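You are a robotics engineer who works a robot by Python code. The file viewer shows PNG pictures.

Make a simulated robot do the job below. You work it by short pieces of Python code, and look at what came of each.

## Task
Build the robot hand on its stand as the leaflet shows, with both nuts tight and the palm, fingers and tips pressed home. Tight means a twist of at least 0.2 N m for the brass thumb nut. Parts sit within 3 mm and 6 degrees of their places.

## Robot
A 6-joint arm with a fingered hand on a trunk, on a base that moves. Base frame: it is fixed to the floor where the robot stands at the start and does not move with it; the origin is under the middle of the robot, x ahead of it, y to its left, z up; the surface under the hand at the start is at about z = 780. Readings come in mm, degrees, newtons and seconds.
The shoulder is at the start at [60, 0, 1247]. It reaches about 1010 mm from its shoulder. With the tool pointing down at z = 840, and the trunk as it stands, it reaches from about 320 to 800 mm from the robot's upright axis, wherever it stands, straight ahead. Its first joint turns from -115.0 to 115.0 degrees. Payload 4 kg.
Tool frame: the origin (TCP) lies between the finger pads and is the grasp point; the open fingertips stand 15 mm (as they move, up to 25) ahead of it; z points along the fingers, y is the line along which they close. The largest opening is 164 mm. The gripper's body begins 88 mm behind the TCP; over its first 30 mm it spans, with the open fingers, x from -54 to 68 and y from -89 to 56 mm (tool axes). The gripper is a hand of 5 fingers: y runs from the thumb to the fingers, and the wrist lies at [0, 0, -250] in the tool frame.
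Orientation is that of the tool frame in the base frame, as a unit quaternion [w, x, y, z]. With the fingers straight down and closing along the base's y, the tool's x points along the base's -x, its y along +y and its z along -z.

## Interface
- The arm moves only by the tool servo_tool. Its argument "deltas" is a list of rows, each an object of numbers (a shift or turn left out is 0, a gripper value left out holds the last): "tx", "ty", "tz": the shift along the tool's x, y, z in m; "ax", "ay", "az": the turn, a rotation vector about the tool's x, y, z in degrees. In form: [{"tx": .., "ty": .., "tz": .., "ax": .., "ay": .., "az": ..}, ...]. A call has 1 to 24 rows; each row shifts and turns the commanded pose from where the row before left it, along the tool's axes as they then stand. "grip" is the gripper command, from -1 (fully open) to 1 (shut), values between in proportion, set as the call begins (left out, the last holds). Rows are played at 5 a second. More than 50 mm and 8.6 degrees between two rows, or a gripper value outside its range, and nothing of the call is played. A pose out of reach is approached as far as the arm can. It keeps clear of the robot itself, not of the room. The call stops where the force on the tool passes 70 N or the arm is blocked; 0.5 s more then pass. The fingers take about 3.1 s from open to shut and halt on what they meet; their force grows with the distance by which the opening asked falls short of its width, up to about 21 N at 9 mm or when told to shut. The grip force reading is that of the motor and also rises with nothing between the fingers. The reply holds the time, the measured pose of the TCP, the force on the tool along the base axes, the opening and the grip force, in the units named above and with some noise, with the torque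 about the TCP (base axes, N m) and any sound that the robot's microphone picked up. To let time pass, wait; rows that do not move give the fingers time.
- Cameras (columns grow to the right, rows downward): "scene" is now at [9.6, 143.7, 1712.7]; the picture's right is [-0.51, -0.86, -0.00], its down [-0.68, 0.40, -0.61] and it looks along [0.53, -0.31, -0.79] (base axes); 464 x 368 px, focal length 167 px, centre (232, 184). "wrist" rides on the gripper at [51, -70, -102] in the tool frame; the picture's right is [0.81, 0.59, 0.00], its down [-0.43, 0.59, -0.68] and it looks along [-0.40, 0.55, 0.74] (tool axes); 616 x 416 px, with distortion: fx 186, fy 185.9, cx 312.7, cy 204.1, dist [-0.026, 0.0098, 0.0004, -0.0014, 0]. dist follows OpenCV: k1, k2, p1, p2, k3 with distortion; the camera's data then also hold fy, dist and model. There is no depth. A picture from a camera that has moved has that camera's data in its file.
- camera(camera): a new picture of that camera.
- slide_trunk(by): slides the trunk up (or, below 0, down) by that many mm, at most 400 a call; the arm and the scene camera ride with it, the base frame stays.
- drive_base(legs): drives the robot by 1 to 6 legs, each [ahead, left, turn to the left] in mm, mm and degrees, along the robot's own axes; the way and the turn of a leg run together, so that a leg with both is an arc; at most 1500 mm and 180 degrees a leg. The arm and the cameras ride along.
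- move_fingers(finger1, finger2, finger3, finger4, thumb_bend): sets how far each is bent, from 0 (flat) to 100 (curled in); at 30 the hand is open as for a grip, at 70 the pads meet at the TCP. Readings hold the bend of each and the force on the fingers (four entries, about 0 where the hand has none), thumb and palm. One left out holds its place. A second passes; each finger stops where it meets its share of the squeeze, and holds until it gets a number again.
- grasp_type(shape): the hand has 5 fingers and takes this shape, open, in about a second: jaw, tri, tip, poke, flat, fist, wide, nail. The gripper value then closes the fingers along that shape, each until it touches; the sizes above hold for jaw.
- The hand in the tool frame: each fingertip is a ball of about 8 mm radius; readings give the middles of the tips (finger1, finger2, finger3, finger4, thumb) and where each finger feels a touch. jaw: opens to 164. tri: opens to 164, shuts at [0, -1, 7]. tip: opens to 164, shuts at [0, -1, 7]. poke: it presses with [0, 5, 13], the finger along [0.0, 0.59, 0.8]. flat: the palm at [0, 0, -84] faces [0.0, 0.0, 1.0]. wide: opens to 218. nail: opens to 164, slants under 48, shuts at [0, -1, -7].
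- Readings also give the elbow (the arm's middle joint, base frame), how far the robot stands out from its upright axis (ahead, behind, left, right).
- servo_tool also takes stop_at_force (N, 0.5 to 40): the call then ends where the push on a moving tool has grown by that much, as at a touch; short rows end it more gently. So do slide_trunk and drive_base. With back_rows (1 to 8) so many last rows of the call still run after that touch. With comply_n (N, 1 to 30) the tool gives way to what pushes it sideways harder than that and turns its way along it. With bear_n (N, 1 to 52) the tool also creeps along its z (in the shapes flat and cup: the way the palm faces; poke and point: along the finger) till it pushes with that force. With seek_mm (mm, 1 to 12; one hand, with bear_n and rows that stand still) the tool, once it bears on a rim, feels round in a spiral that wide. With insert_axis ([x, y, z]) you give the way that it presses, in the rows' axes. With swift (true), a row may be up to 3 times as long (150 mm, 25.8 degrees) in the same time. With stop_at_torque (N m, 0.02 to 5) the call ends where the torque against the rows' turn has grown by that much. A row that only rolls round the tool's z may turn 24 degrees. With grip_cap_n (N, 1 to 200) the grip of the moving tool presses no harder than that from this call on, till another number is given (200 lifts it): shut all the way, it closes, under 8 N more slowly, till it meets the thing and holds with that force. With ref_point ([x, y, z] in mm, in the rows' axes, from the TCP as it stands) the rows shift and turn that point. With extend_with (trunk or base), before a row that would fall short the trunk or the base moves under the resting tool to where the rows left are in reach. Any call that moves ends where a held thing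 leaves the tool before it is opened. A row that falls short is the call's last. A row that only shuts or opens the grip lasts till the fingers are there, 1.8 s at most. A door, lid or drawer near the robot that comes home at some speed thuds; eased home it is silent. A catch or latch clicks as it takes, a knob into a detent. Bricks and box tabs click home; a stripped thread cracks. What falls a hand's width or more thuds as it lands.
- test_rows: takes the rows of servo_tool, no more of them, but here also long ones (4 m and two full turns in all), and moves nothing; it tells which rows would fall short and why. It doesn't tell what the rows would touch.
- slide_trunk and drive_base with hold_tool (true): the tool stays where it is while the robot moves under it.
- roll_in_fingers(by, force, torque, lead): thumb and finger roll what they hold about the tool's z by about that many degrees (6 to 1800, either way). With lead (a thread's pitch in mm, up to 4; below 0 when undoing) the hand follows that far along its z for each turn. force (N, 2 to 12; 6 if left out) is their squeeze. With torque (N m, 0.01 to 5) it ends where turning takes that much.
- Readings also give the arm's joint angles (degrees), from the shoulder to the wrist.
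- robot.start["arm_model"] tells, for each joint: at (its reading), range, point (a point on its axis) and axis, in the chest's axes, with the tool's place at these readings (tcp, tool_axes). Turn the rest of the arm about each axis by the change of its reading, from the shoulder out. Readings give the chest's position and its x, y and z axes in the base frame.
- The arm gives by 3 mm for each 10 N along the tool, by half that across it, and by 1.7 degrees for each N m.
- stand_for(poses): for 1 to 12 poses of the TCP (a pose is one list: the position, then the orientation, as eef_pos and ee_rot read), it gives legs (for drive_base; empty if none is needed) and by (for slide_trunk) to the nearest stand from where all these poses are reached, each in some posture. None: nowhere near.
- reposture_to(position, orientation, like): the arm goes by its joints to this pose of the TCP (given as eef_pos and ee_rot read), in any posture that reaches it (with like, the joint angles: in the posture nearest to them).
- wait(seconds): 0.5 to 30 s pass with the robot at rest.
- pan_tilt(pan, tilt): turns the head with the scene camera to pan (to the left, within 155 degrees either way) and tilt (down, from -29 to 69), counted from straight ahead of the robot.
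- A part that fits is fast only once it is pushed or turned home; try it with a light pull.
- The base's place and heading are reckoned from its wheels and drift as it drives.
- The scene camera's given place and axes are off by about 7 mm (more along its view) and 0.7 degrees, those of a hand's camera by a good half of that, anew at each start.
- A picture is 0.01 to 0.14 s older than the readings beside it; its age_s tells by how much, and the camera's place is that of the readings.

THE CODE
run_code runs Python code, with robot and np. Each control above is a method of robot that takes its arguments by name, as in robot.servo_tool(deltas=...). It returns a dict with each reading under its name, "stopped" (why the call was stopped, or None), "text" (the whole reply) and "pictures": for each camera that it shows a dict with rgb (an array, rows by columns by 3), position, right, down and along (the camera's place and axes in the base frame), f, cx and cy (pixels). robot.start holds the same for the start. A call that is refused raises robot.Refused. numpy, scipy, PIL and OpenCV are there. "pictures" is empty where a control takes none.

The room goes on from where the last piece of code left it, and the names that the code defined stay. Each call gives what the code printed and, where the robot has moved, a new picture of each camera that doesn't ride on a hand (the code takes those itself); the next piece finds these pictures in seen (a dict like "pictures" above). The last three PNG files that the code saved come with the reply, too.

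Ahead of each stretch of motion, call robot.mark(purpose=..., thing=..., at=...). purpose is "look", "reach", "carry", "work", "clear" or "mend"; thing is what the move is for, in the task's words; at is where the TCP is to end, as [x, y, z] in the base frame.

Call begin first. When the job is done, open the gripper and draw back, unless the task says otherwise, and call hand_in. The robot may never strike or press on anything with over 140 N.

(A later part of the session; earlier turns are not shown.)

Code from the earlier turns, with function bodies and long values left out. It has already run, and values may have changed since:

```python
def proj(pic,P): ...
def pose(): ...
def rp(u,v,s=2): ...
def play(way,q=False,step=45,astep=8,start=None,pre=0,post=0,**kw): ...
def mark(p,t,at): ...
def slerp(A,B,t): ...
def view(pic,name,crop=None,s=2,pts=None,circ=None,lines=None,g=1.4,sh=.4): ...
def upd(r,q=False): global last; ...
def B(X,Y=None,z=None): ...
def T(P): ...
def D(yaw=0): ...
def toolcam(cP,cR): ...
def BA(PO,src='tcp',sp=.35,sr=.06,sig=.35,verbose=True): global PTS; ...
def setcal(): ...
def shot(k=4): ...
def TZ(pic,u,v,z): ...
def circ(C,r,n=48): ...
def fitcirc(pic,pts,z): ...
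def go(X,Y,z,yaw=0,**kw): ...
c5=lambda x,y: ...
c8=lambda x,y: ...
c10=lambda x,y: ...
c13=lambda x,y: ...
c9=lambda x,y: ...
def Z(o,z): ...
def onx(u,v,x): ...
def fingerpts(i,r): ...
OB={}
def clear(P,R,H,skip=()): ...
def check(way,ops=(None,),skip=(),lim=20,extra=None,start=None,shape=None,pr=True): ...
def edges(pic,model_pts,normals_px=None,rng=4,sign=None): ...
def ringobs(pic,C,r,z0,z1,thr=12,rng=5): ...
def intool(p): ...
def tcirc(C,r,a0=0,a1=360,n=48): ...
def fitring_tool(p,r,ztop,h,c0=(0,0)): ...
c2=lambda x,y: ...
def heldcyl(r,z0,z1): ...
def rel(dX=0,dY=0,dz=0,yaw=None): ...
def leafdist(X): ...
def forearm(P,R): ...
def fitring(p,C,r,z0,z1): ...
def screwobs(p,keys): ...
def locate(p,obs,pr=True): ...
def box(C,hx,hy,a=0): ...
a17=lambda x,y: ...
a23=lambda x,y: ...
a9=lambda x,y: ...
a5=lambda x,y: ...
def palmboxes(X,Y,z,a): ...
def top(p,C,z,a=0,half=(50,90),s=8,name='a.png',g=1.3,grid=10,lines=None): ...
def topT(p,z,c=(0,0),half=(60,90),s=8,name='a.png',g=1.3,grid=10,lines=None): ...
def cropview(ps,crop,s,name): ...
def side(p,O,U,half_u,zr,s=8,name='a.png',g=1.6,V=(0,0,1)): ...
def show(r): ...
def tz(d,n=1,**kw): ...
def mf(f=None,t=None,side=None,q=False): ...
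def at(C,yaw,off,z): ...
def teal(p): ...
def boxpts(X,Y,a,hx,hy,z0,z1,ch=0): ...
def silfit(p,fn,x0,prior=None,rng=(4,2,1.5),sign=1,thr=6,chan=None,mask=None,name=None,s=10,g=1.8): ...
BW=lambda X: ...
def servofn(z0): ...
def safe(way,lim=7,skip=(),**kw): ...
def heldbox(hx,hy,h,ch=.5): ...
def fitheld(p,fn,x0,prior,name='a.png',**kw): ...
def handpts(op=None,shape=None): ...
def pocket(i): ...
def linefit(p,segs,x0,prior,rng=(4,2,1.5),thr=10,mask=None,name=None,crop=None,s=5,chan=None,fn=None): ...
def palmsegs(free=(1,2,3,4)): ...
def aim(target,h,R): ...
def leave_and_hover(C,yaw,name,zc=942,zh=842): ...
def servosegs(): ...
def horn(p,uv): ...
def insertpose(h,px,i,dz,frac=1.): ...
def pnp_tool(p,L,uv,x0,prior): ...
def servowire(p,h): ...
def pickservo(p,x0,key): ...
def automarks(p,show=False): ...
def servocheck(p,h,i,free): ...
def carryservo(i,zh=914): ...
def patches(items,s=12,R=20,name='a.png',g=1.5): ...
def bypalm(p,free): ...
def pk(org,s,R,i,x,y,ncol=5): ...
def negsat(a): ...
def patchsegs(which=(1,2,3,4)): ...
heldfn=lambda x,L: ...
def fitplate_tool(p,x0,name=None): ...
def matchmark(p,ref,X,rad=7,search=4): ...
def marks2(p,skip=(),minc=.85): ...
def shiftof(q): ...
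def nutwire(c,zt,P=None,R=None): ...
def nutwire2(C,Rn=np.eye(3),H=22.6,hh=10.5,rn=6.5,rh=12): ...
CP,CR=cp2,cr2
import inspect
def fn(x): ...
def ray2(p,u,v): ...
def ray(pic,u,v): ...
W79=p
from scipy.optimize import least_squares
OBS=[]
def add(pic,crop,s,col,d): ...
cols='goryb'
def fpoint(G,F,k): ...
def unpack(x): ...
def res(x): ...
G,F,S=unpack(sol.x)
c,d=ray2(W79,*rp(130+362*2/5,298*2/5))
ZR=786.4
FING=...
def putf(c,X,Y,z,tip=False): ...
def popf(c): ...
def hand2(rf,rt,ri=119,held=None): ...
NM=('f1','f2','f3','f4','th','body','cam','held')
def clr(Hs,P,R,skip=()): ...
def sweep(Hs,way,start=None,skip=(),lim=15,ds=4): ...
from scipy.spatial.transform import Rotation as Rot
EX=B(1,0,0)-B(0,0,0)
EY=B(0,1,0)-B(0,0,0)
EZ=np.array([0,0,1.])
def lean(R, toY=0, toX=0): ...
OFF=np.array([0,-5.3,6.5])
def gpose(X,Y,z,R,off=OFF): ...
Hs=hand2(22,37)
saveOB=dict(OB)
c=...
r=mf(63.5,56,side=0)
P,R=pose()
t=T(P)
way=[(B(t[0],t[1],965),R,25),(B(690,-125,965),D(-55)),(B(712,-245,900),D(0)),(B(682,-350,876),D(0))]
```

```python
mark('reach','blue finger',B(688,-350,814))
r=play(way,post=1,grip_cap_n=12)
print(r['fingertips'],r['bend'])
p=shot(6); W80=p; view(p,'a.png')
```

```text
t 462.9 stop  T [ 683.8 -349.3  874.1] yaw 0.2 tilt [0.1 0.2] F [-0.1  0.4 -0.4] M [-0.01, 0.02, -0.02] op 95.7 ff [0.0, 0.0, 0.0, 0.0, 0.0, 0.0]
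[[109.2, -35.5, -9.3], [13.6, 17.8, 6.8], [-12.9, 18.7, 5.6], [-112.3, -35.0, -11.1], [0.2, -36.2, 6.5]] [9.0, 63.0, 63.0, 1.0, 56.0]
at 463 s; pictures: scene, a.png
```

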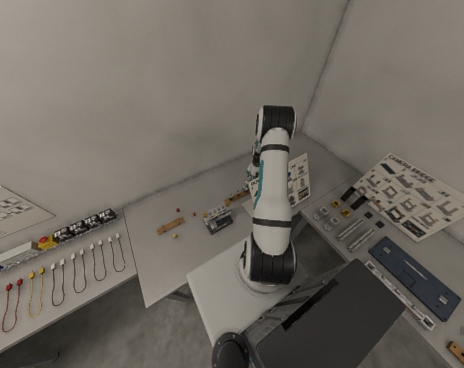

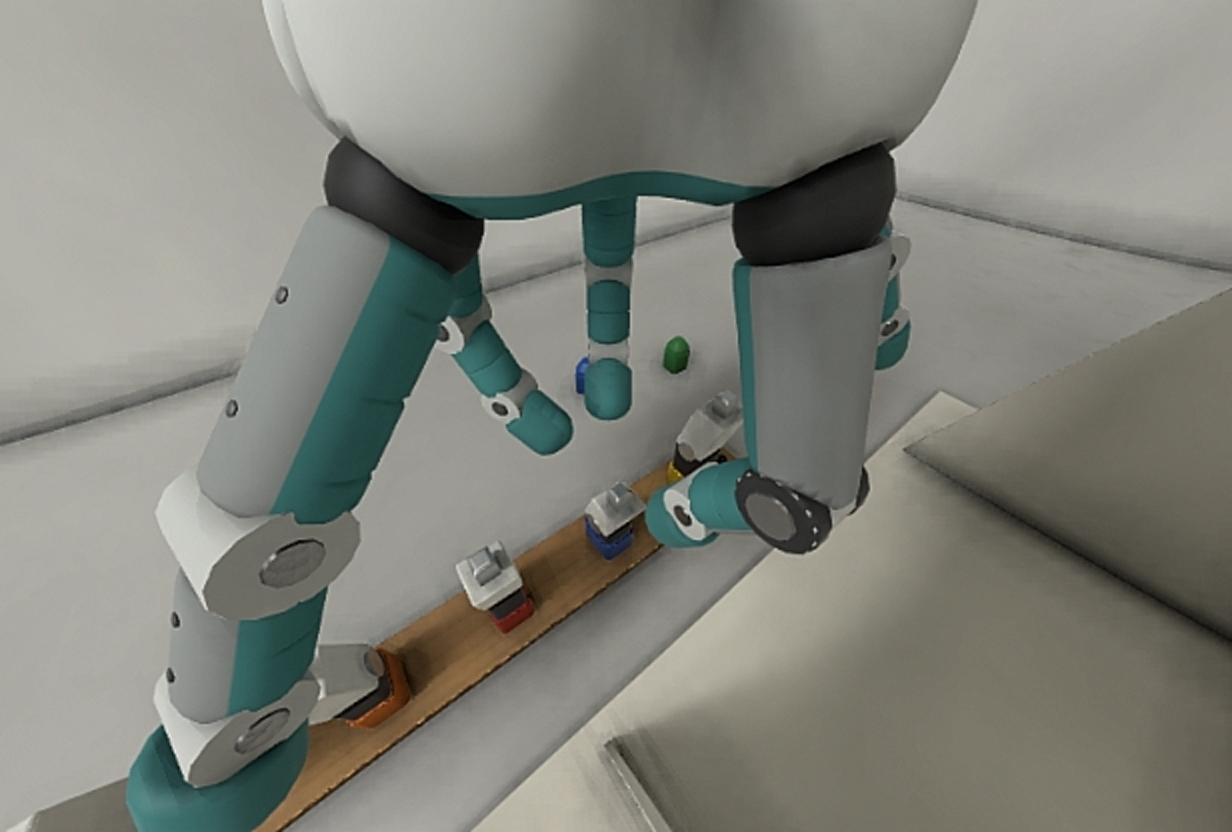

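```python
view(p,'a.png',crop=(560,460,680,580),s=16)
view(p,'b.png',crop=(430,520,560,650),s=16)
view(p,'c.png',crop=(290,620,440,750),s=14)
```

```text
at 463 s; pictures: a.png, b.png, c.png
```

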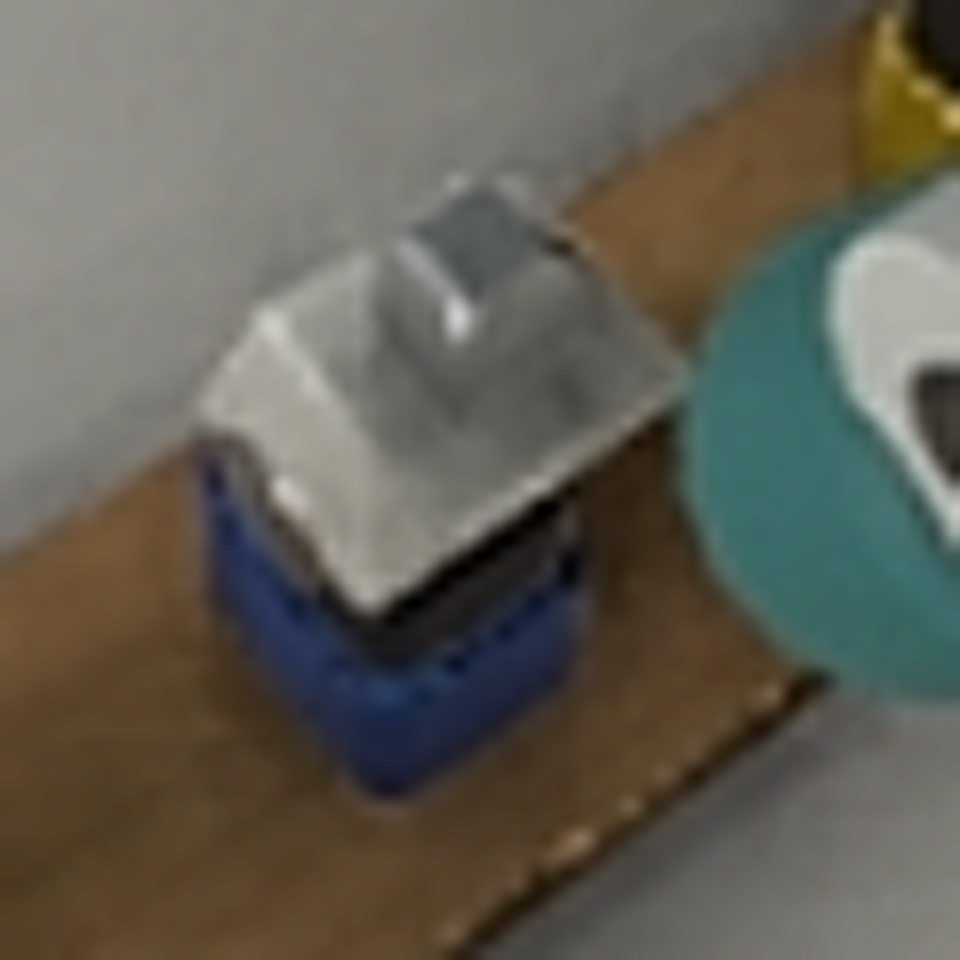

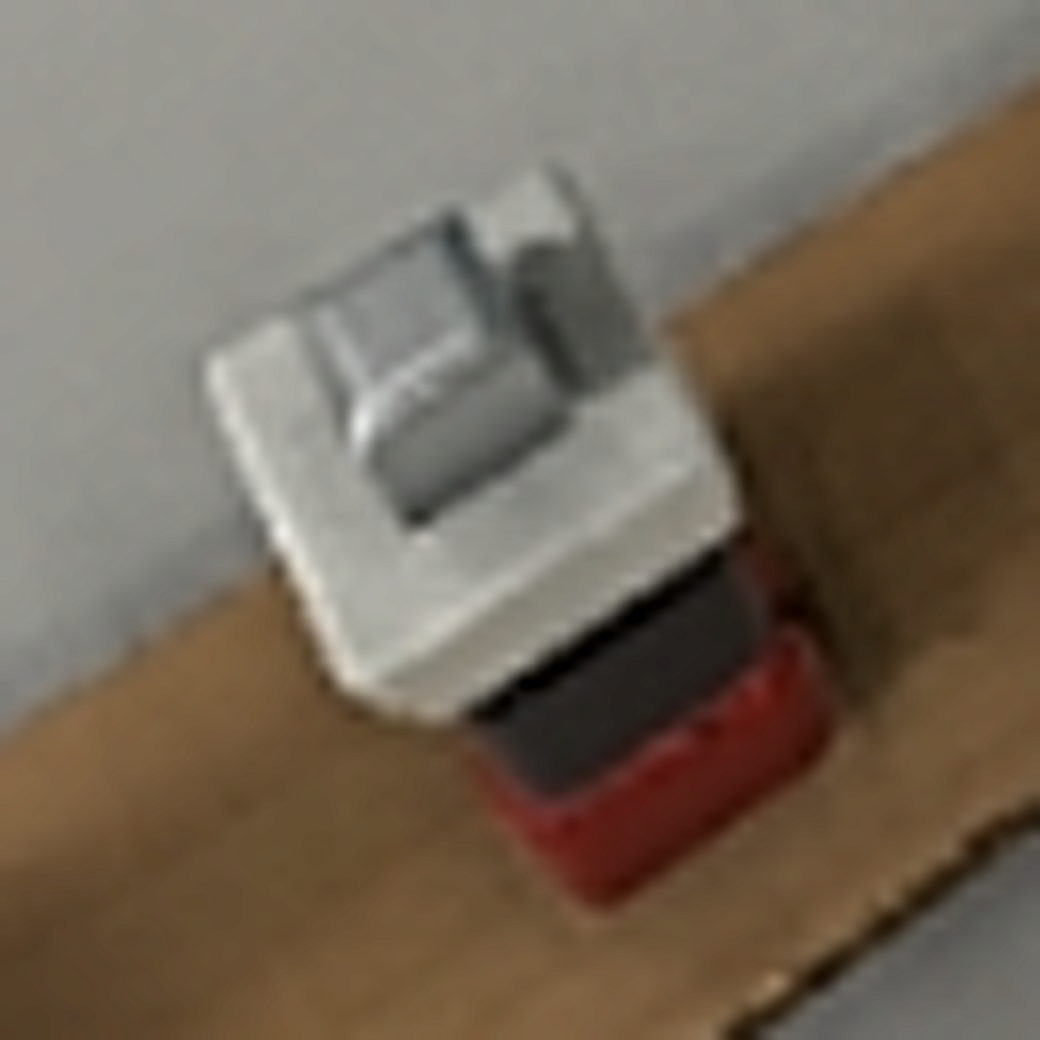

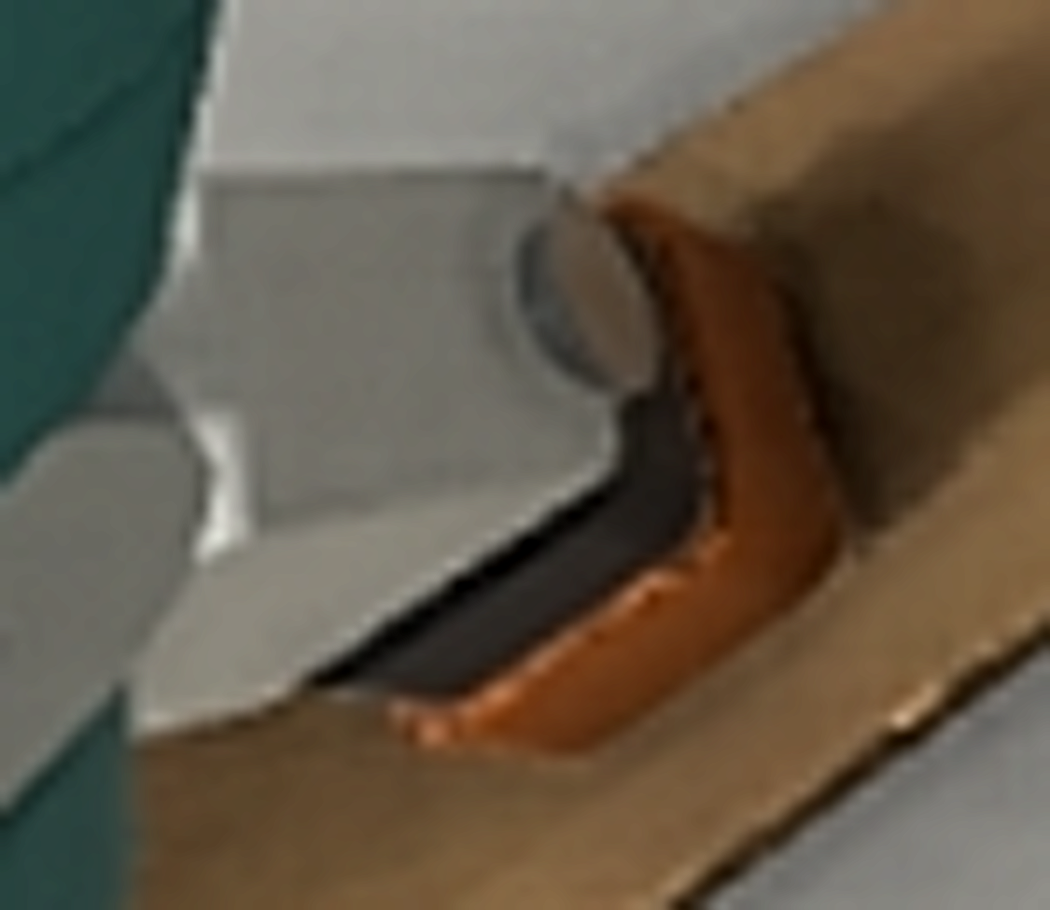

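```python
add('W80',(560,460),16,'b',{'w1++':(268,312),'w1--':(692,372),'w0++':(198,415),'w0-+':(372,612),'b0-+':(385,803),'b1-+':(380,680),'b0--':(575,665),'b1--':(592,570),'p1++':(400,243),'p1-+':(460,320)})
add('W80',(430,520),16,'r',{'w1++':(205,360),'w1-+':(352,690),'w1--':(712,440),'w1+-':(550,165),'w0-+':(440,722),'w0--':(742,520),'b0-+':(597,918),'b0--':(842,725),'b1-+':(548,830),'b1--':(810,635),'p0-+':(412,530),'p0--':(578,408),'p1++':(322,318),'p1-+':(368,400)})
add('W80',(290,620),14,'o',{'b0--':(850,545),'b1--':(720,535),'b1-+':(432,745),'b1+-':(615,205),'b0+-':(760,250),'w0--':(618,462),'w0-+':(300,680),'w0+-':(548,175),'w1--':(248,530),'b0-+':(580,757)})
picsN=['W70','W19','W71','W18','W75','W77','W17','W26','W80']
GN='bx by hb k wx wy g g1 lg py zb tw'.split()
def fpoint(G,F,k):
    bx,by,hb,kk,wx,wy,g,g1,lg,py,zb,tw=G; X,Y,a,px,pyy,hp,tx,ty,ht=F
    c=np.array([px,pyy,hp]); top_=np.array([tx,ty,ht])
    if k=='pin': v=np.array([0,py,hp])
    else:
        sx=1 if k[2]=='+' else -1; sy=1 if k[3]=='+' else -1; q=k[:2]
        s=np.array([sx,sy,0.])
        v={'b0':lambda:s*[bx,by,0],'b1':lambda:s*[bx,by,0]+[0,0,hb],'k0':lambda:s*kk+[0,0,hb],'k1':lambda:s*kk+[0,0,hp],
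           'w0':lambda:c+s*[wx,wy,0]+[0,0,sx*tw],'w1':lambda:top_+s*[wx,wy,0],'p0':lambda:top_+s*g,'p1':lambda:top_+s*g1+[0,0,lg]}[q]()
    ca,sa=np.cos(np.radians(a)),np.sin(np.radians(a))
    return np.array([X+ca*v[0]-sa*v[1],Y+sa*v[0]+ca*v[1],zb+v[2]])
def unpack(x):
    G=x[:12]; F={c:x[12+9*i:21+9*i] for i,c in enumerate(cols)}; S={n:x[57+3*i:60+3*i] for i,n in enumerate(picsN)}
    return G,F,S
def res(x):
    G,F,S=unpack(x); out=[]
    for n,c,k,uv in OBS:
        q=fpoint(G,F[c],k)+S[n]
        out+=list((np.ravel(proj(globals()[n],B(*q)))-uv)/0.5)
    for n in picsN: out+=list(S[n]/1.0)
    for c in cols:
        out+=[F[c][2]/3,F[c][3]/5,F[c][4]/5]
    return np.array(out)
x0=np.array([10,10,16,8.8,8.5,8.5,4,3,9,9.6,786.3,0]+sum([list(F[c]) for c in cols],[])+[0]*3*len(picsN),float)
sol=least_squares(res,x0,loss='soft_l1')
G,F,S=unpack(sol.x); print(dict(zip(GN,G.round(1))))
for c in cols: print(c,'X,Y,a,w0 xyz,top xyz',F[c].round(1))
print({n:S[n].round(1) for n in S})
rr=res(sol.x)[:2*len(OBS)].reshape(-1,2)*.5; print(np.sqrt((rr**2).mean()))
for o,e in zip(OBS,rr):
    if np.hypot(*e)>1.2: print(o[:3],e.round(1))
```

```text
{'bx': np.float64(10.2), 'by': np.float64(8.0), 'hb': np.float64(16.4), 'k': np.float64(8.6), 'wx': np.float64(8.5), 'wy': np.float64(8.4), 'g': np.float64(3.9), 'g1': np.float64(3.4), 'lg': np.float64(9.3), 'py': np.float64(9.7), 'zb': np.float64(785.7), 'tw': np.float64(0.3)}
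g X,Y,a,w0 xyz,top xyz [ 681.2 -169.5   -0.2    0.1    0.7   35.4   -8.    -0.2   63.2]
o X,Y,a,w0 xyz,top xyz [ 681.3 -229.5    0.9    1.5    1.3   25.7   -1.9    6.9   52. ]
r X,Y,a,w0 xyz,top xyz [ 682.2 -289.8    0.6   -0.     0.4   33.2   -7.8    0.5   59.6]
y X,Y,a,w0 xyz,top xyz [ 682.9 -410.2   -0.2   -0.4   -0.4   37.6   -8.3   -0.3   68.9]
b X,Y,a,w0 xyz,top xyz [ 682.6 -349.7    0.6    0.1    0.3   26.6   -7.9    0.1   47.5]
{'W70': array([0.5, 0.1, 0.8]), 'W19': array([0.7, 0.5, 0.2]), 'W71': array([ 0.7, -0. , -0.3]), 'W18': array([-0.6, -0.6,  0.2]), 'W75': array([-0.3,  0.5,  0.7]), 'W77': array([ 0.1,  0.2, -0.5]), 'W17': array([-1.7, -0.9, -0.6]), 'W26': array([-0.6,  0.3,  0. ]), 'W80': array([ 0.6, -0.4, -0.4])}
0.7016284209084873
('W70', 'y', 'b1-+') [ 2.  -0.3]
('W70', 'y', 'k0++') [ 0.1 -1.3]
('W70', 'y', 'k1+-') [-2.   0.9]
('W19', 'y', 'b1-+') [ 1.2 -0.5]
('W19', 'y', 'k0++') [-0.2 -1.8]
('W19', 'y', 'k1+-') [-1.8  1.2]
('W19', 'y', 'w1++') [-1.3  0.8]
('W19', 'y', 'p0-+') [ 2.2 -0.5]
('W70', 'b', 'w0+-') [-1.5  0.4]
('W19', 'b', 'b0-+') [-1.5 -0.2]
('W70', 'r', 'b0-+') [-1.8 -0.3]
('W70', 'r', 'p0++') [ 1.4 -0.5]
('W70', 'r', 'p0-+') [1.4 1. ]
('W71', 'r', 'b0-+') [-2.2  0.7]
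('W71', 'r', 'b1-+') [1.3 0.1]
('W71', 'r', 'k1++') [-2.  -5.8]
('W71', 'r', 'pin') [1.9 0.7]
('W71', 'y', 'b1-+') [-0.2  1.2]
('W71', 'y', 'k0++') [-0.9 -1.6]
('W71', 'y', 'k0-+') [-1.7  0.1]
('W17', 'g', 'w0-+') [ 1.3 -0.8]
('W26', 'g', 'b0+-') [ 1.9 -1.1]
('W80', 'r', 'p1++') [1.2 0.7]
('W80', 'r', 'p1-+') [ 0.2 -2.2]
('W80', 'o', 'b0--') [ 0.1 -1.4]
('W80', 'o', 'b1+-') [-1.6  0.9]
at 463 s; pictures: none, as the robot has not moved
```

```python
GN='bx by hb kx ky wx wy g g1 lg py zb'.split()
def flocal(G,F,k):
    bx,by,hb,kx,ky,wx,wy,g,g1,lg,py,zb=G; X,Y,a,px,pyy,hp,tx,ty,ht=F
    c=np.array([px,pyy,hp]); top_=np.array([tx,ty,ht])
    if k=='pin': return np.array([0,py,hp])
    sx=1 if k[2]=='+' else -1; sy=1 if k[3]=='+' else -1; q=k[:2]
    s=np.array([sx,sy,0.])
    return {'b0':lambda:s*[bx,by,0],'b1':lambda:s*[bx,by,0]+[0,0,hb],'k0':lambda:s*[kx,ky,0]+[0,0,hb],'k1':lambda:s*[kx,ky,0]+[0,0,hp],
           'w0':lambda:c+s*[wx,wy,0],'w1':lambda:top_+s*[wx,wy,0],'p0':lambda:top_+s*g,'p1':lambda:top_+s*g1+[0,0,lg]}[q]()
def fpoint(G,F,k):
    v=flocal(G,F,k); X,Y,a=F[:3]
    ca,sa=np.cos(np.radians(a)),np.sin(np.radians(a))
    return np.array([X+ca*v[0]-sa*v[1],Y+sa*v[0]+ca*v[1],G[11]+v[2]])
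x0=sol.x.copy(); x0[:12]=[10.2,8,16.4,9,7,8.5,8.4,3.9,3.4,9.3,9.7,785.7]
sol=least_squares(res,x0,loss='soft_l1')
G,F,S=unpack(sol.x); print({k:round(float(v),1) for k,v in zip(GN,G)})
for c in cols: print(c,'X,Y,a,w0 xyz,top xyz',F[c].round(1))
print({n:S[n].round(1) for n in S})
rr=res(sol.x)[:2*len(OBS)].reshape(-1,2)*.5; print(np.sqrt((rr**2).mean()))
for o,e in zip(OBS,rr):
    if np.hypot(*e)>1.2: print(o[:3],e.round(1))
FG,FF=G.copy(),{c:F[c].copy() for c in F}
```

```text
{'bx': 10.2, 'by': 7.9, 'hb': 16.3, 'kx': 9.2, 'ky': 6.5, 'wx': 8.5, 'wy': 8.4, 'g': 3.9, 'g1': 3.4, 'lg': 9.3, 'py': 9.7, 'zb': 785.7}
g X,Y,a,w0 xyz,top xyz [ 681.3 -169.6   -0.2    0.     0.6   35.4   -8.    -0.1   63.1]
o X,Y,a,w0 xyz,top xyz [ 681.3 -229.5    0.9    1.5    1.3   25.7   -1.9    6.8   51.9]
r X,Y,a,w0 xyz,top xyz [ 682.1 -289.7    0.7   -0.1    0.2   33.3   -7.8    0.4   59.7]
y X,Y,a,w0 xyz,top xyz [ 682.8 -409.8   -0.8   -0.2   -0.2   38.3   -8.2   -0.7   69. ]
b X,Y,a,w0 xyz,top xyz [ 682.6 -349.7    0.5    0.     0.2   26.8   -7.9    0.1   47.5]
{'W70': array([0.5, 0.1, 0.6]), 'W19': array([0.7, 0.5, 0.2]), 'W71': array([ 0.7, -0. , -0.3]), 'W18': array([-0.6, -0.6,  0.1]), 'W75': array([-0.3,  0.6,  0.7]), 'W77': array([ 0.1,  0.3, -0.4]), 'W17': array([-1.6, -0.8, -0.6]), 'W26': array([-0.6,  0.2,  0.2]), 'W80': array([ 0.6, -0.4, -0.4])}
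0.6243801454247089
('W70', 'y', 'b1-+') [ 2.3 -0.8]
('W19', 'y', 'b1-+') [ 1.7 -1.1]
('W19', 'y', 'k0-+') [-2.  -0.2]
('W19', 'y', 'w1++') [-1.2  1.1]
('W19', 'y', 'p0-+') [ 2.1 -0.5]
('W70', 'b', 'w0+-') [-1.4  0.4]
('W19', 'b', 'b0-+') [-1.5 -0.1]
('W70', 'r', 'b0-+') [-1.8 -0.2]
('W70', 'r', 'p0++') [ 1.3 -0.5]
('W70', 'r', 'p0-+') [1.4 1. ]
('W71', 'r', 'b0-+') [-2.4  0.7]
('W71', 'r', 'b1-+') [1.4 0.1]
('W71', 'r', 'k1++') [-2.4 -0.5]
('W71', 'r', 'pin') [1.4 0.4]
('W71', 'y', 'k0-+') [-3.6  0.5]
('W17', 'g', 'w0-+') [ 1.2 -0.6]
('W26', 'g', 'b0+-') [ 1.9 -1. ]
('W80', 'r', 'p1++') [1.2 0.7]
('W80', 'r', 'p1-+') [ 0.2 -2.2]
('W80', 'o', 'b0--') [ 0.3 -1.5]
('W80', 'o', 'b1+-') [-1.5  0.8]
('W80', 'o', 'w0-+') [ 1.  -0.8]
at 463 s; pictures: none, as the robot has not moved
```

```python
for c in FING:
    f=FF[c]; FING[c].update(X=f[0],Y=f[1],hp=f[5],ht=f[8])
FING['o'].update(tx=-1.5,ty=7)
ZR=785.7
def putf(c,X,Y,z,tip=False):
    f=FING[c]; popf(c)
    OB[f'F{c}base']=(X,Y,z,z+16.3,10.4,8.3,0); OB[f'F{c}k']=(X,Y,z+16,z+f['hp'],9.2,6.5,0)
    for j in range(4):
        t=(j+.5)/4; OB[f'F{c}w{j}']=(X+f['tx']*t,Y+f['ty']*t,z+f['hp']+(f['ht']-f['hp'])*j/4,z+f['hp']+(f['ht']-f['hp'])*(j+1)/4,8.5+abs(f['tx'])/8,8.5+abs(f['ty'])/8,0)
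    OB[f'F{c}p']=(X+f['tx'],Y+f['ty'],z+f['ht'],z+f['ht']+(24 if tip else 9.5),8.5 if tip else 3.9,8.5 if tip else 3.9,0)
for c,f in FING.items(): putf(c,f['X'],f['Y'],ZR)
Pg,Rg=gpose(683.2,-350.1,785.3+21.5,D(0.5))
way=[(Pg-4*EX+22*EZ,Rg,10),(Pg,Rg,6)]
print(T(Pg),sweep(hand2(22,36,116),way))
r=play(way,stop_at_force=3)
p=shot(6); W81=p; view(p,'a.png'); view(p,'b.png',crop=(520,320,740,540),s=10)
```

```text
[ 688.5 -350.1  813.3] {'Fy/f4': 1.5, 'Fb/f2': 4.9, 'Fb/f3': 5.2, 'Fr/f1': 7.0, 'Fb/th': 8.4, 'Fo/f1': 11.6, 'rack/f2': 13.8, 'rack/f3': 13.9}
t 465.6 stop  T [ 687.4 -349.3  815.9] yaw 0.7 tilt [-0.2 -0.1] F [ 0.8 -0.4  0.4] M [0.01, -0.03, 0.01] op 95.7 ff [0.0, 0.1, 0.0, 0.1, 0.0, 0.1]
at 466 s; pictures: scene, a.png, b.png
```

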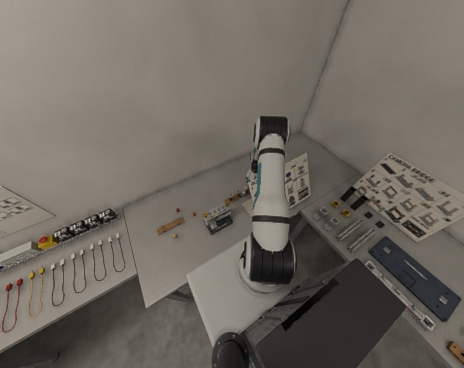

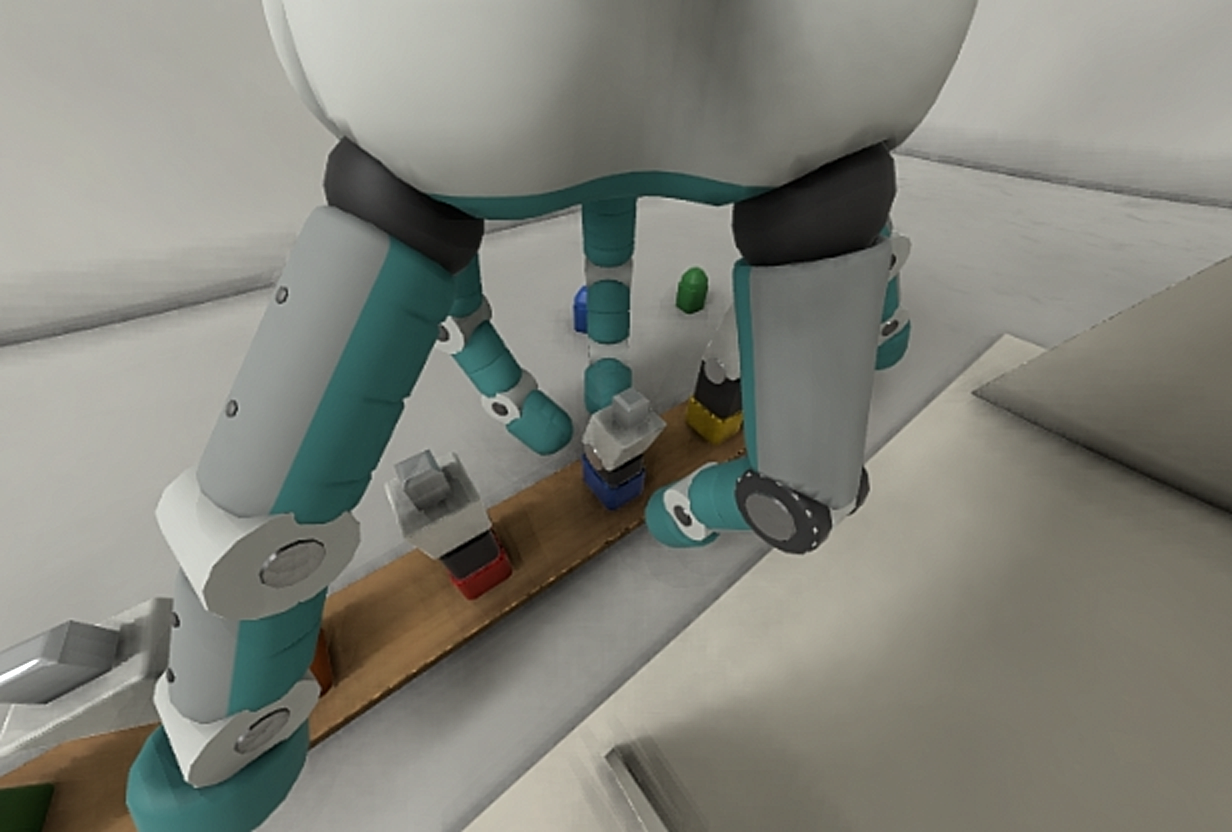

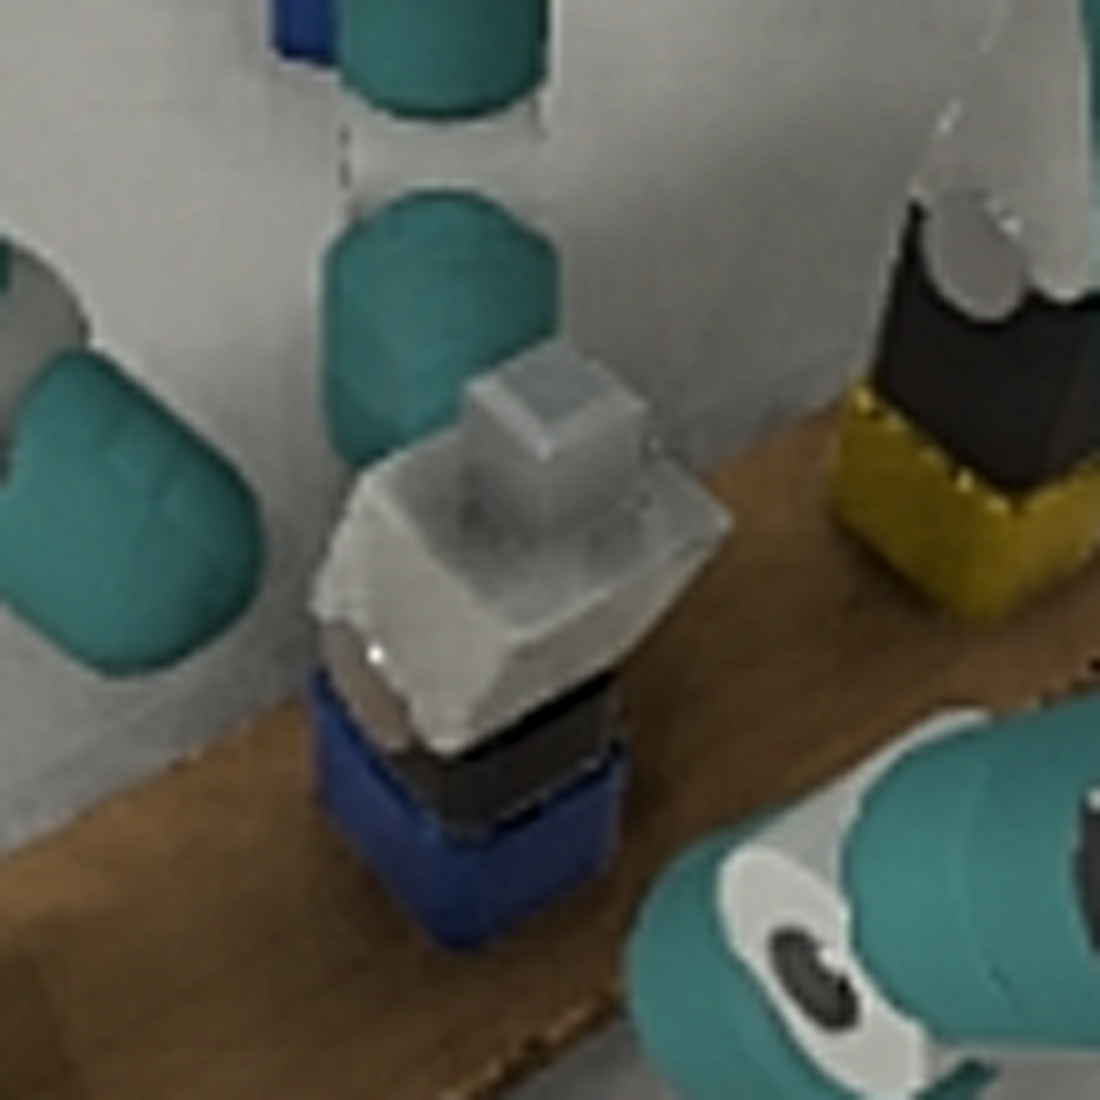

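```python
from scipy.ndimage import map_coordinates, gaussian_filter
from PIL import Image, ImageDraw
def projN(p,Q):
    Q=np.atleast_2d(Q)-np.array(p['position']); x=Q@np.array(p['right']); y=Q@np.array(p['down']); z=Q@np.array(p['along'])
    x=x/z; y=y/z; k1,k2,p1,p2,k3=p['dist']; r2=x*x+y*y; k=1+k1*r2+k2*r2*r2+k3*r2**3
    return np.c_[p['f']*(x*k+2*p1*x*y+p2*(r2+2*x*x))+p['cx'],p['fy']*(y*k+p1*(r2+2*y*y)+2*p2*x*y)+p['cy']]
print(projN(p,B(683,-350,800)),proj(p,B(683,-350,800)))
RT=np.c_[EX,EY,EZ]
def Rof(x): return RT@Rot.from_euler('zyx',[x[3],x[5],x[4]],degrees=True).as_matrix()   # x: X,Y,z,yaw,aboutX,aboutY
def wpts(x,L): return B(*x[:3])+np.atleast_2d(L)@Rof(x).T
def efit(p,segs,x0,prior,rng=(3.5,2,1.3),name='a.png',s=14,thr=5,teal=True,pr=True,trim=.14,extra=None):
    im=np.array(p['rgb'],float); im=255*(im/255)**0.7
    x0=np.array(x0,float); x=x0.copy(); prior=np.array(prior,float)
    def samp(uv): return np.stack([map_coordinates(im[...,c],[uv[...,1],uv[...,0]],order=1,mode='nearest') for c in range(3)],-1)
    for r_ in rng:
        M=[]
        for a,b in segs:
            a=np.array(a,float); b=np.array(b,float); ua,ub=projN(p,wpts(x,[a,b])); ln=np.linalg.norm(ub-ua)
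            if ln<2: continue
            tdir=(ub-ua)/ln; n=np.array([-tdir[1],tdir[0]])
            for t in np.linspace(trim,1-trim,max(2,int(ln*(1-2*trim)/1.3))):
                L=a+(b-a)*t; u=projN(p,wpts(x,L))[0]
                if not(3<u[0]<612 and 3<u[1]<412): continue
                ss=np.arange(-r_-.6,r_+.61,.1); c=sum(samp(u+ss[:,None]*n+k*tdir) for k in (-.6,0,.6))/3
                if teal:
                    cc=samp(u+np.array([-1.5,0,1.5])[:,None]*n)
                    if np.any((cc[:,1]>cc[:,0]*1.2)&(abs(cc[:,1]-cc[:,2])<0.13*cc[:,1])&(cc[:,1]>35)): continue
                g=np.linalg.norm(c[12:]-c[:-12],axis=1)/1.2; sg=ss[6:-6]
                k=np.argmax(g*np.exp(-.5*(sg/(r_*1.1))**2))
                if g[k]<thr or k in (0,len(g)-1): continue
                lo,hi=max(0,k-6),min(len(g),k+7); w=np.maximum(g[lo:hi]-.6*g[k],0); d=(w*sg[lo:hi]).sum()/w.sum()
                M.append((L,n,u+d*n))
        Ls=np.array([m[0] for m in M]); Ns=np.array([m[1] for m in M]); Us=np.array([m[2] for m in M])
        f=lambda x:np.r_[((projN(p,wpts(x,Ls))-Us)*Ns).sum(1)/.35,(x-x0)/prior*2]
        so=least_squares(f,x,loss='soft_l1'); x=so.x
    e=f(x)[:len(M)]*.35
    if name:
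        allu=projN(p,wpts(x,np.array(segs,float).reshape(-1,3))); lo=np.maximum(allu.min(0)-14,0).astype(int); hi=np.minimum(allu.max(0)+14,[616,416]).astype(int)
        s=int(min(s,1100/max(hi-lo)))
        I=Image.fromarray(np.uint8(np.clip(im[lo[1]:hi[1],lo[0]:hi[0]],0,255))).resize(tuple((hi-lo)*s),Image.BICUBIC); d=ImageDraw.Draw(I)
        cv=lambda u:tuple((u-lo+.5)*s)
        for a,b in segs: ua,ub=projN(p,wpts(x,[a,b])); d.line([cv(ua),cv(ub)],fill=(0,255,0))
        for Q in (extra or []):
            uu=projN(p,Q); d.line([cv(u) for u in uu],fill=(255,255,0))
        for u in Us: q=cv(u); d.ellipse([q[0]-1.5,q[1]-1.5,q[0]+1.5,q[1]+1.5],fill=(255,0,0))
        I.rotate(180).save(name)
    if pr: print('fit',x.round(2).tolist(),'n',len(M),'rms',round(float(np.sqrt((e**2).mean())),2))
    return x
def fsegs(c,keys=None):
    Fc=FF[c].copy()
    if c!='o': Fc[3:5]=0; Fc[6:8]=(-8,0)
    keys=keys or ['b0++ b0-+','b0-+ b0--','b0++ b1++','b0-- b1--','k0-+ k0--','k0++ k0-+','w0-+ w0--','w0++ w1++','w0-- w1--','w1+- w1--','w1++ w1+-','k0-- k1--']
    return [tuple(flocal(FG,Fc,k) for k in s.split()) for s in keys]
def tool_of(p):
    # tool pose that belongs to this picture's camera pose
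    Rc=np.c_[p['right'],p['down'],p['along']]; R=Rc@CR.T if CR.shape==(3,3) else None
    return R
print(np.round(CP,1),np.round(CR,2)); print(p['tcp'])
x=efit(p,fsegs('b'),[682.6,-349.7,785.7,0.5,0,0],[3,3,3,3,.5,.5])
print(intool(p).keys() if isinstance(intool(p),dict) else intool(p))
```

```text
[[308.  183.8]] [[308.  183.8]]
[  54.5  -75.3 -105. ] [[ 0.8 -0.4 -0.4]
 [ 0.6  0.6  0.6]
 [-0.  -0.7  0.7]]
(array([ 475.4, -607.1,  815.9]), array([[ 0.4,  0.9, -0. ],
       [ 0.9, -0.4, -0. ],
       [-0. , -0. , -1. ]]))
fit [680.45, -346.94, 788.83, 1.32, -0.03, 0.12] n 96 rms 0.36
dict_keys(['position', 'right', 'down', 'along', 'f', 'cx', 'cy', 'fy', 'dist', 'model', 'age_s', 'rgb', 'tcp', 'raw', 'tips'])
at 466 s; pictures: a.png
```

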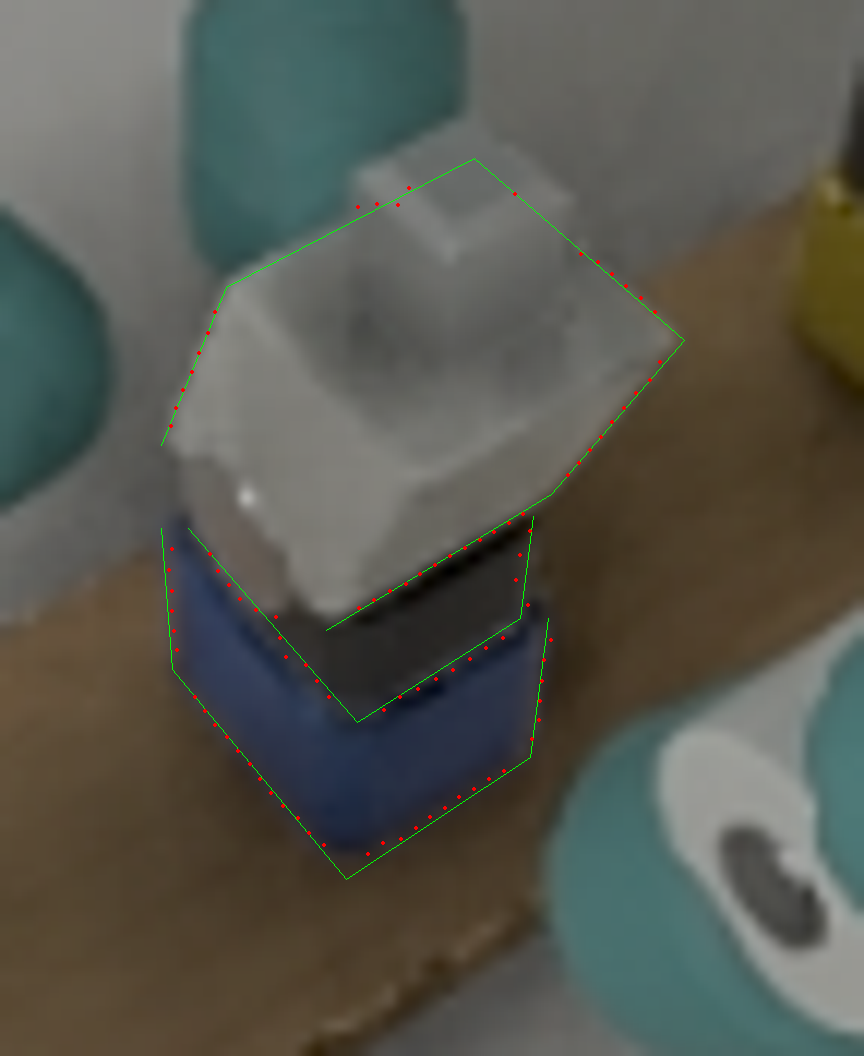

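```python
def rsegs(c,keys=None,org=(682.6,-349.7)):
    o=np.array([FF[c][0]-org[0],FF[c][1]-org[1],0])
    return [(a+o,b+o) for a,b in fsegs(c,keys)]
sg=rsegs('b')+rsegs('r',['b0-+ b0--','b0-- b1--','k0-+ k0--','w0-+ w0--','w0-- w1--','k0-- k1--','w1++ w1-+','w0-+ w1-+','w1+- w1--'])+rsegs('y',['b0++ b0-+','b0-+ b0--','b0++ b1++','k0++ k0-+','k0-+ k0--','k0++ k1++'])
x=efit(p,sg,[682.6,-349.7,785.7,0,0,0],[3,3,3,.6,.3,.3])
r=robot.camera(camera='wrist'); print(r.get('eef_pos'), T(p['tcp'][0]))
```

```text
fit [682.36, -348.26, 786.02, 0.47, 0.82, -0.06] n 244 rms 0.47
None [ 687.4 -349.3  815.9]
at 466 s; pictures: a.png
```

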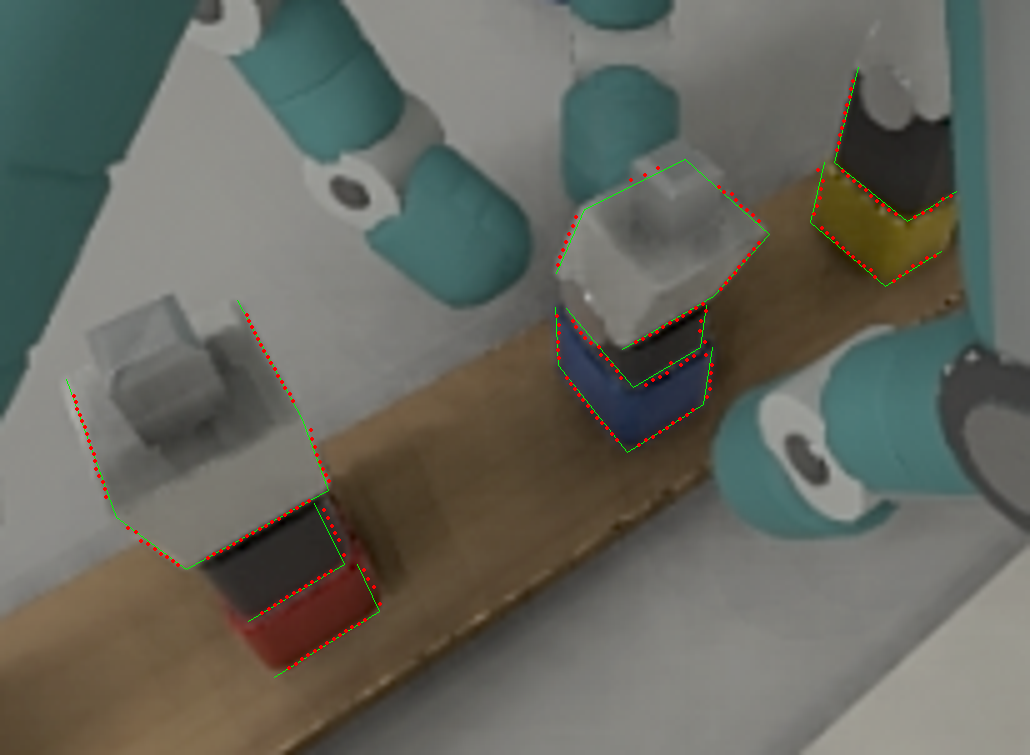

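```python
r=robot.servo_tool(deltas=[{'tx':0.001,'ty':0.0003,'tz':0.0016}]); upd(r)
r=mf(78,78,side=0); print(r['fingertips'],r['gripper_force'])
p=shot(6); W82=p; view(p,'b.png',crop=(520,320,740,540),s=10)
x=efit(p,fsegs('b'),[682.6,-349.0,785.8,0.5,0,0],[3,3,.3,3,3,3])
```

```text
t 466.2 stop  T [ 688.3 -349.5  814.9] yaw 0.7 tilt [-0.3 -0.2] F [0.  1.1 0.1] M [0.01, 0.03, 0.0] op 95.7 ff [0.0, 0.1, 0.0, 0.0, 0.0, 0.0]
t 467.5 stop  T [ 688.3 -349.5  814.3] yaw 0.7 tilt [-0.3 -0.2] F [0.1 0.3 2.7] M [-0.01, 0.03, 0.0] op 97.0 ff [0.0, 2.9, 3.2, 0.0, 4.9, 0.1]
   bend [9.0, 70.0, 70.0, 1.0, 65.0] tips [[6.8, 8.7, 4.2], [-7.0, 9.4, 4.3], [0.2, -22.7, 10.1]] touch [[4.9, 5.7, 3.4], [-6.3, 4.3, 6.2], [0.3, -17.0, 10.1]]
[[109.2, -35.5, -9.3], [6.8, 8.7, 4.2], [-7.0, 9.4, 4.3], [-112.3, -35.0, -11.1], [0.2, -22.7, 10.1]] 6.0
fit [682.18, -349.84, 785.77, -2.6, -1.39, -1.89] n 58 rms 0.46
at 467 s; pictures: scene, b.png, a.png
```

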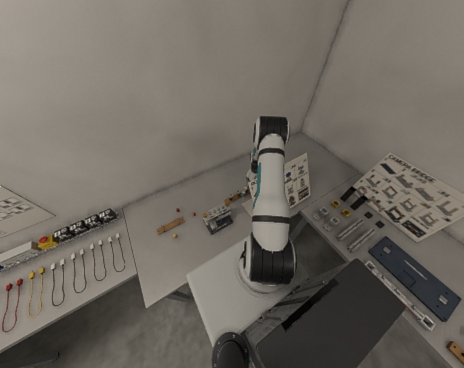

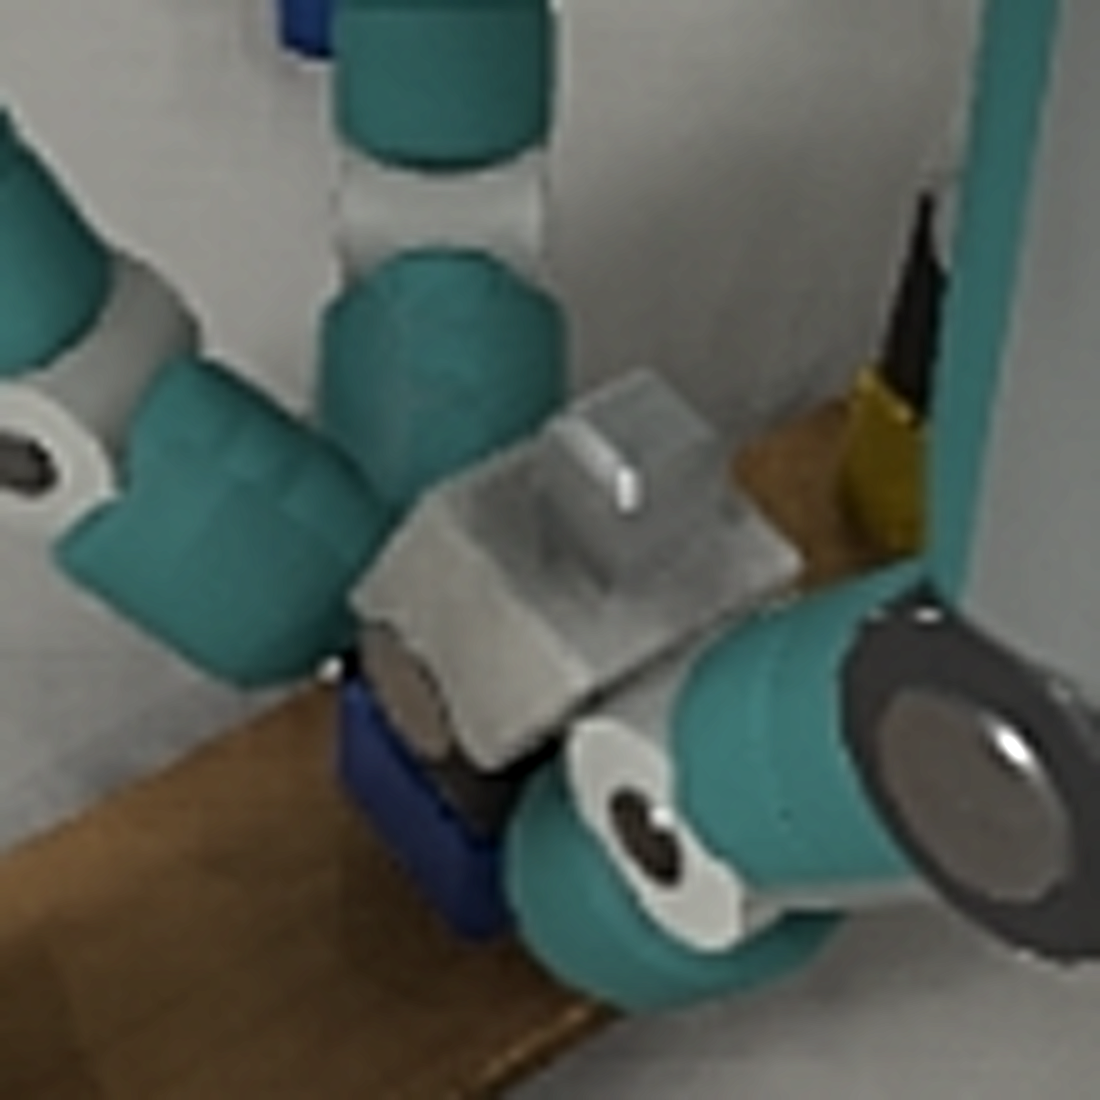

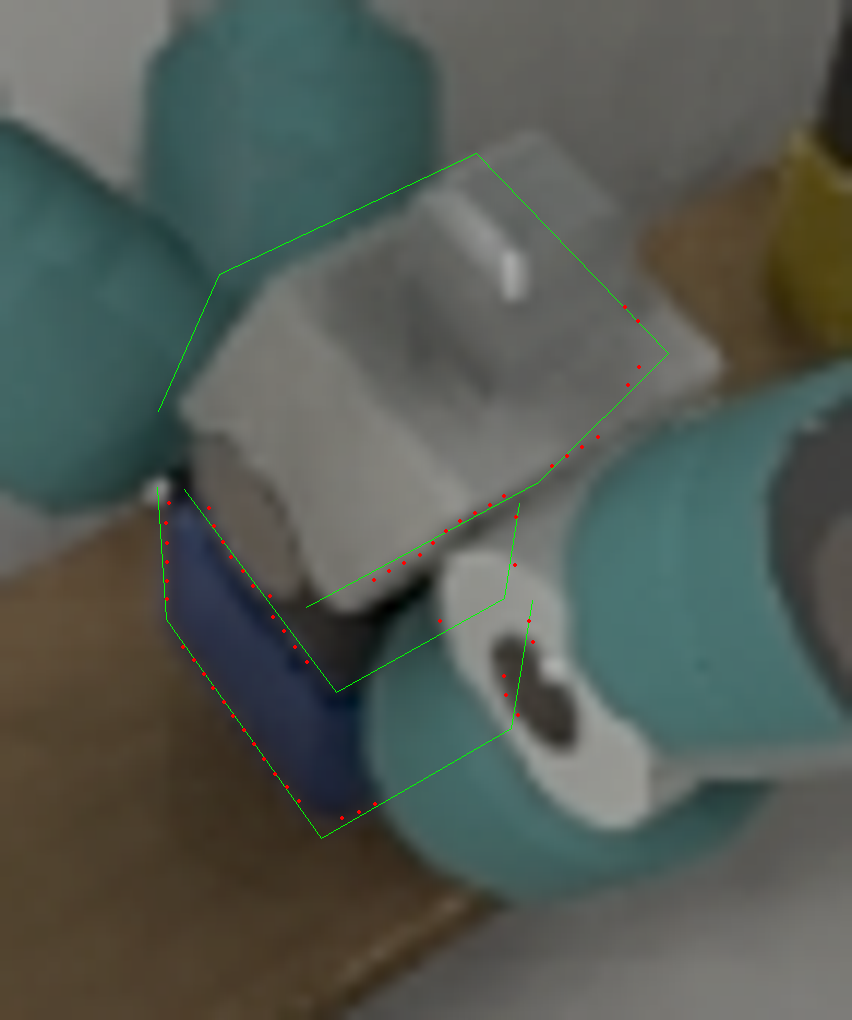

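```python
def cfit(p,c,crop,s,d,x0,prior):
    Fc=FF[c].copy()
    if c!='o': Fc[3:5]=0; Fc[6:8]=(-8,0)
    L=np.array([flocal(FG,Fc,k) for k in d]); U=np.array([rp(crop[0]+x*2/s,crop[1]+y*2/s) for x,y in d.values()])
    x0=np.array(x0,float); f=lambda x:np.r_[(projN(p,wpts(x,L))-U).ravel()/.4,(x-x0)/np.array(prior)]
    so=least_squares(f,x0,loss='soft_l1'); print('cfit',so.x.round(2).tolist(),round(float(np.sqrt((so.fun[:-6]**2).mean())*.4),2)); return so.x
x=cfit(p,'b',(520,320),10,{'w1++':(428,497),'w1-+':(590,688),'w1--':(803,570),'w0++':(350,600),'w0-+':(485,770),'b0-+':(470,945),'b0++':(338,770),'b1++':(342,682),'p1++':(562,425),'p1-+':(628,490),'p1+-':(640,368),'p1--':(718,430)},[682.6,-349,786.3,0,0,0],[3,3,.5,5,5,10])
mark('mend','blue finger',B(688.3,-349.5,814.3))
r=mf(68.0,62.3,side=0); print(r['fingertips'],r['gripper_force'])
p=shot(6); W83=p; view(p,'b.png',crop=(520,320,740,540),s=10)
```

```text
cfit [682.15, -350.08, 786.22, -0.29, 0.42, -4.86] 0.63
t 468.8 stop  T [ 689.7 -349.1  814.7] yaw 0.8 tilt [-0.1 -0.2] F [ 1.6 -0.4  2.3] M [0.01, 0.0, -0.01] op 96.5 ff [0.1, 1.6, 1.8, 0.0, 0.0, 0.0]
   bend [9.0, 69.0, 69.0, 1.0, 62.0] tips [[6.6, 10.2, 5.5], [-7.5, 10.2, 6.6], [-0.7, -26.2, 7.0]] touch [[5.1, 4.5, 6.6], [-5.1, 4.4, 5.8]]
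[[109.2, -35.5, -9.3], [6.6, 10.2, 5.5], [-7.5, 10.2, 6.6], [-112.3, -35.0, -11.1], [-0.7, -26.2, 7.0]] 2.1
at 469 s; pictures: scene, b.png
```

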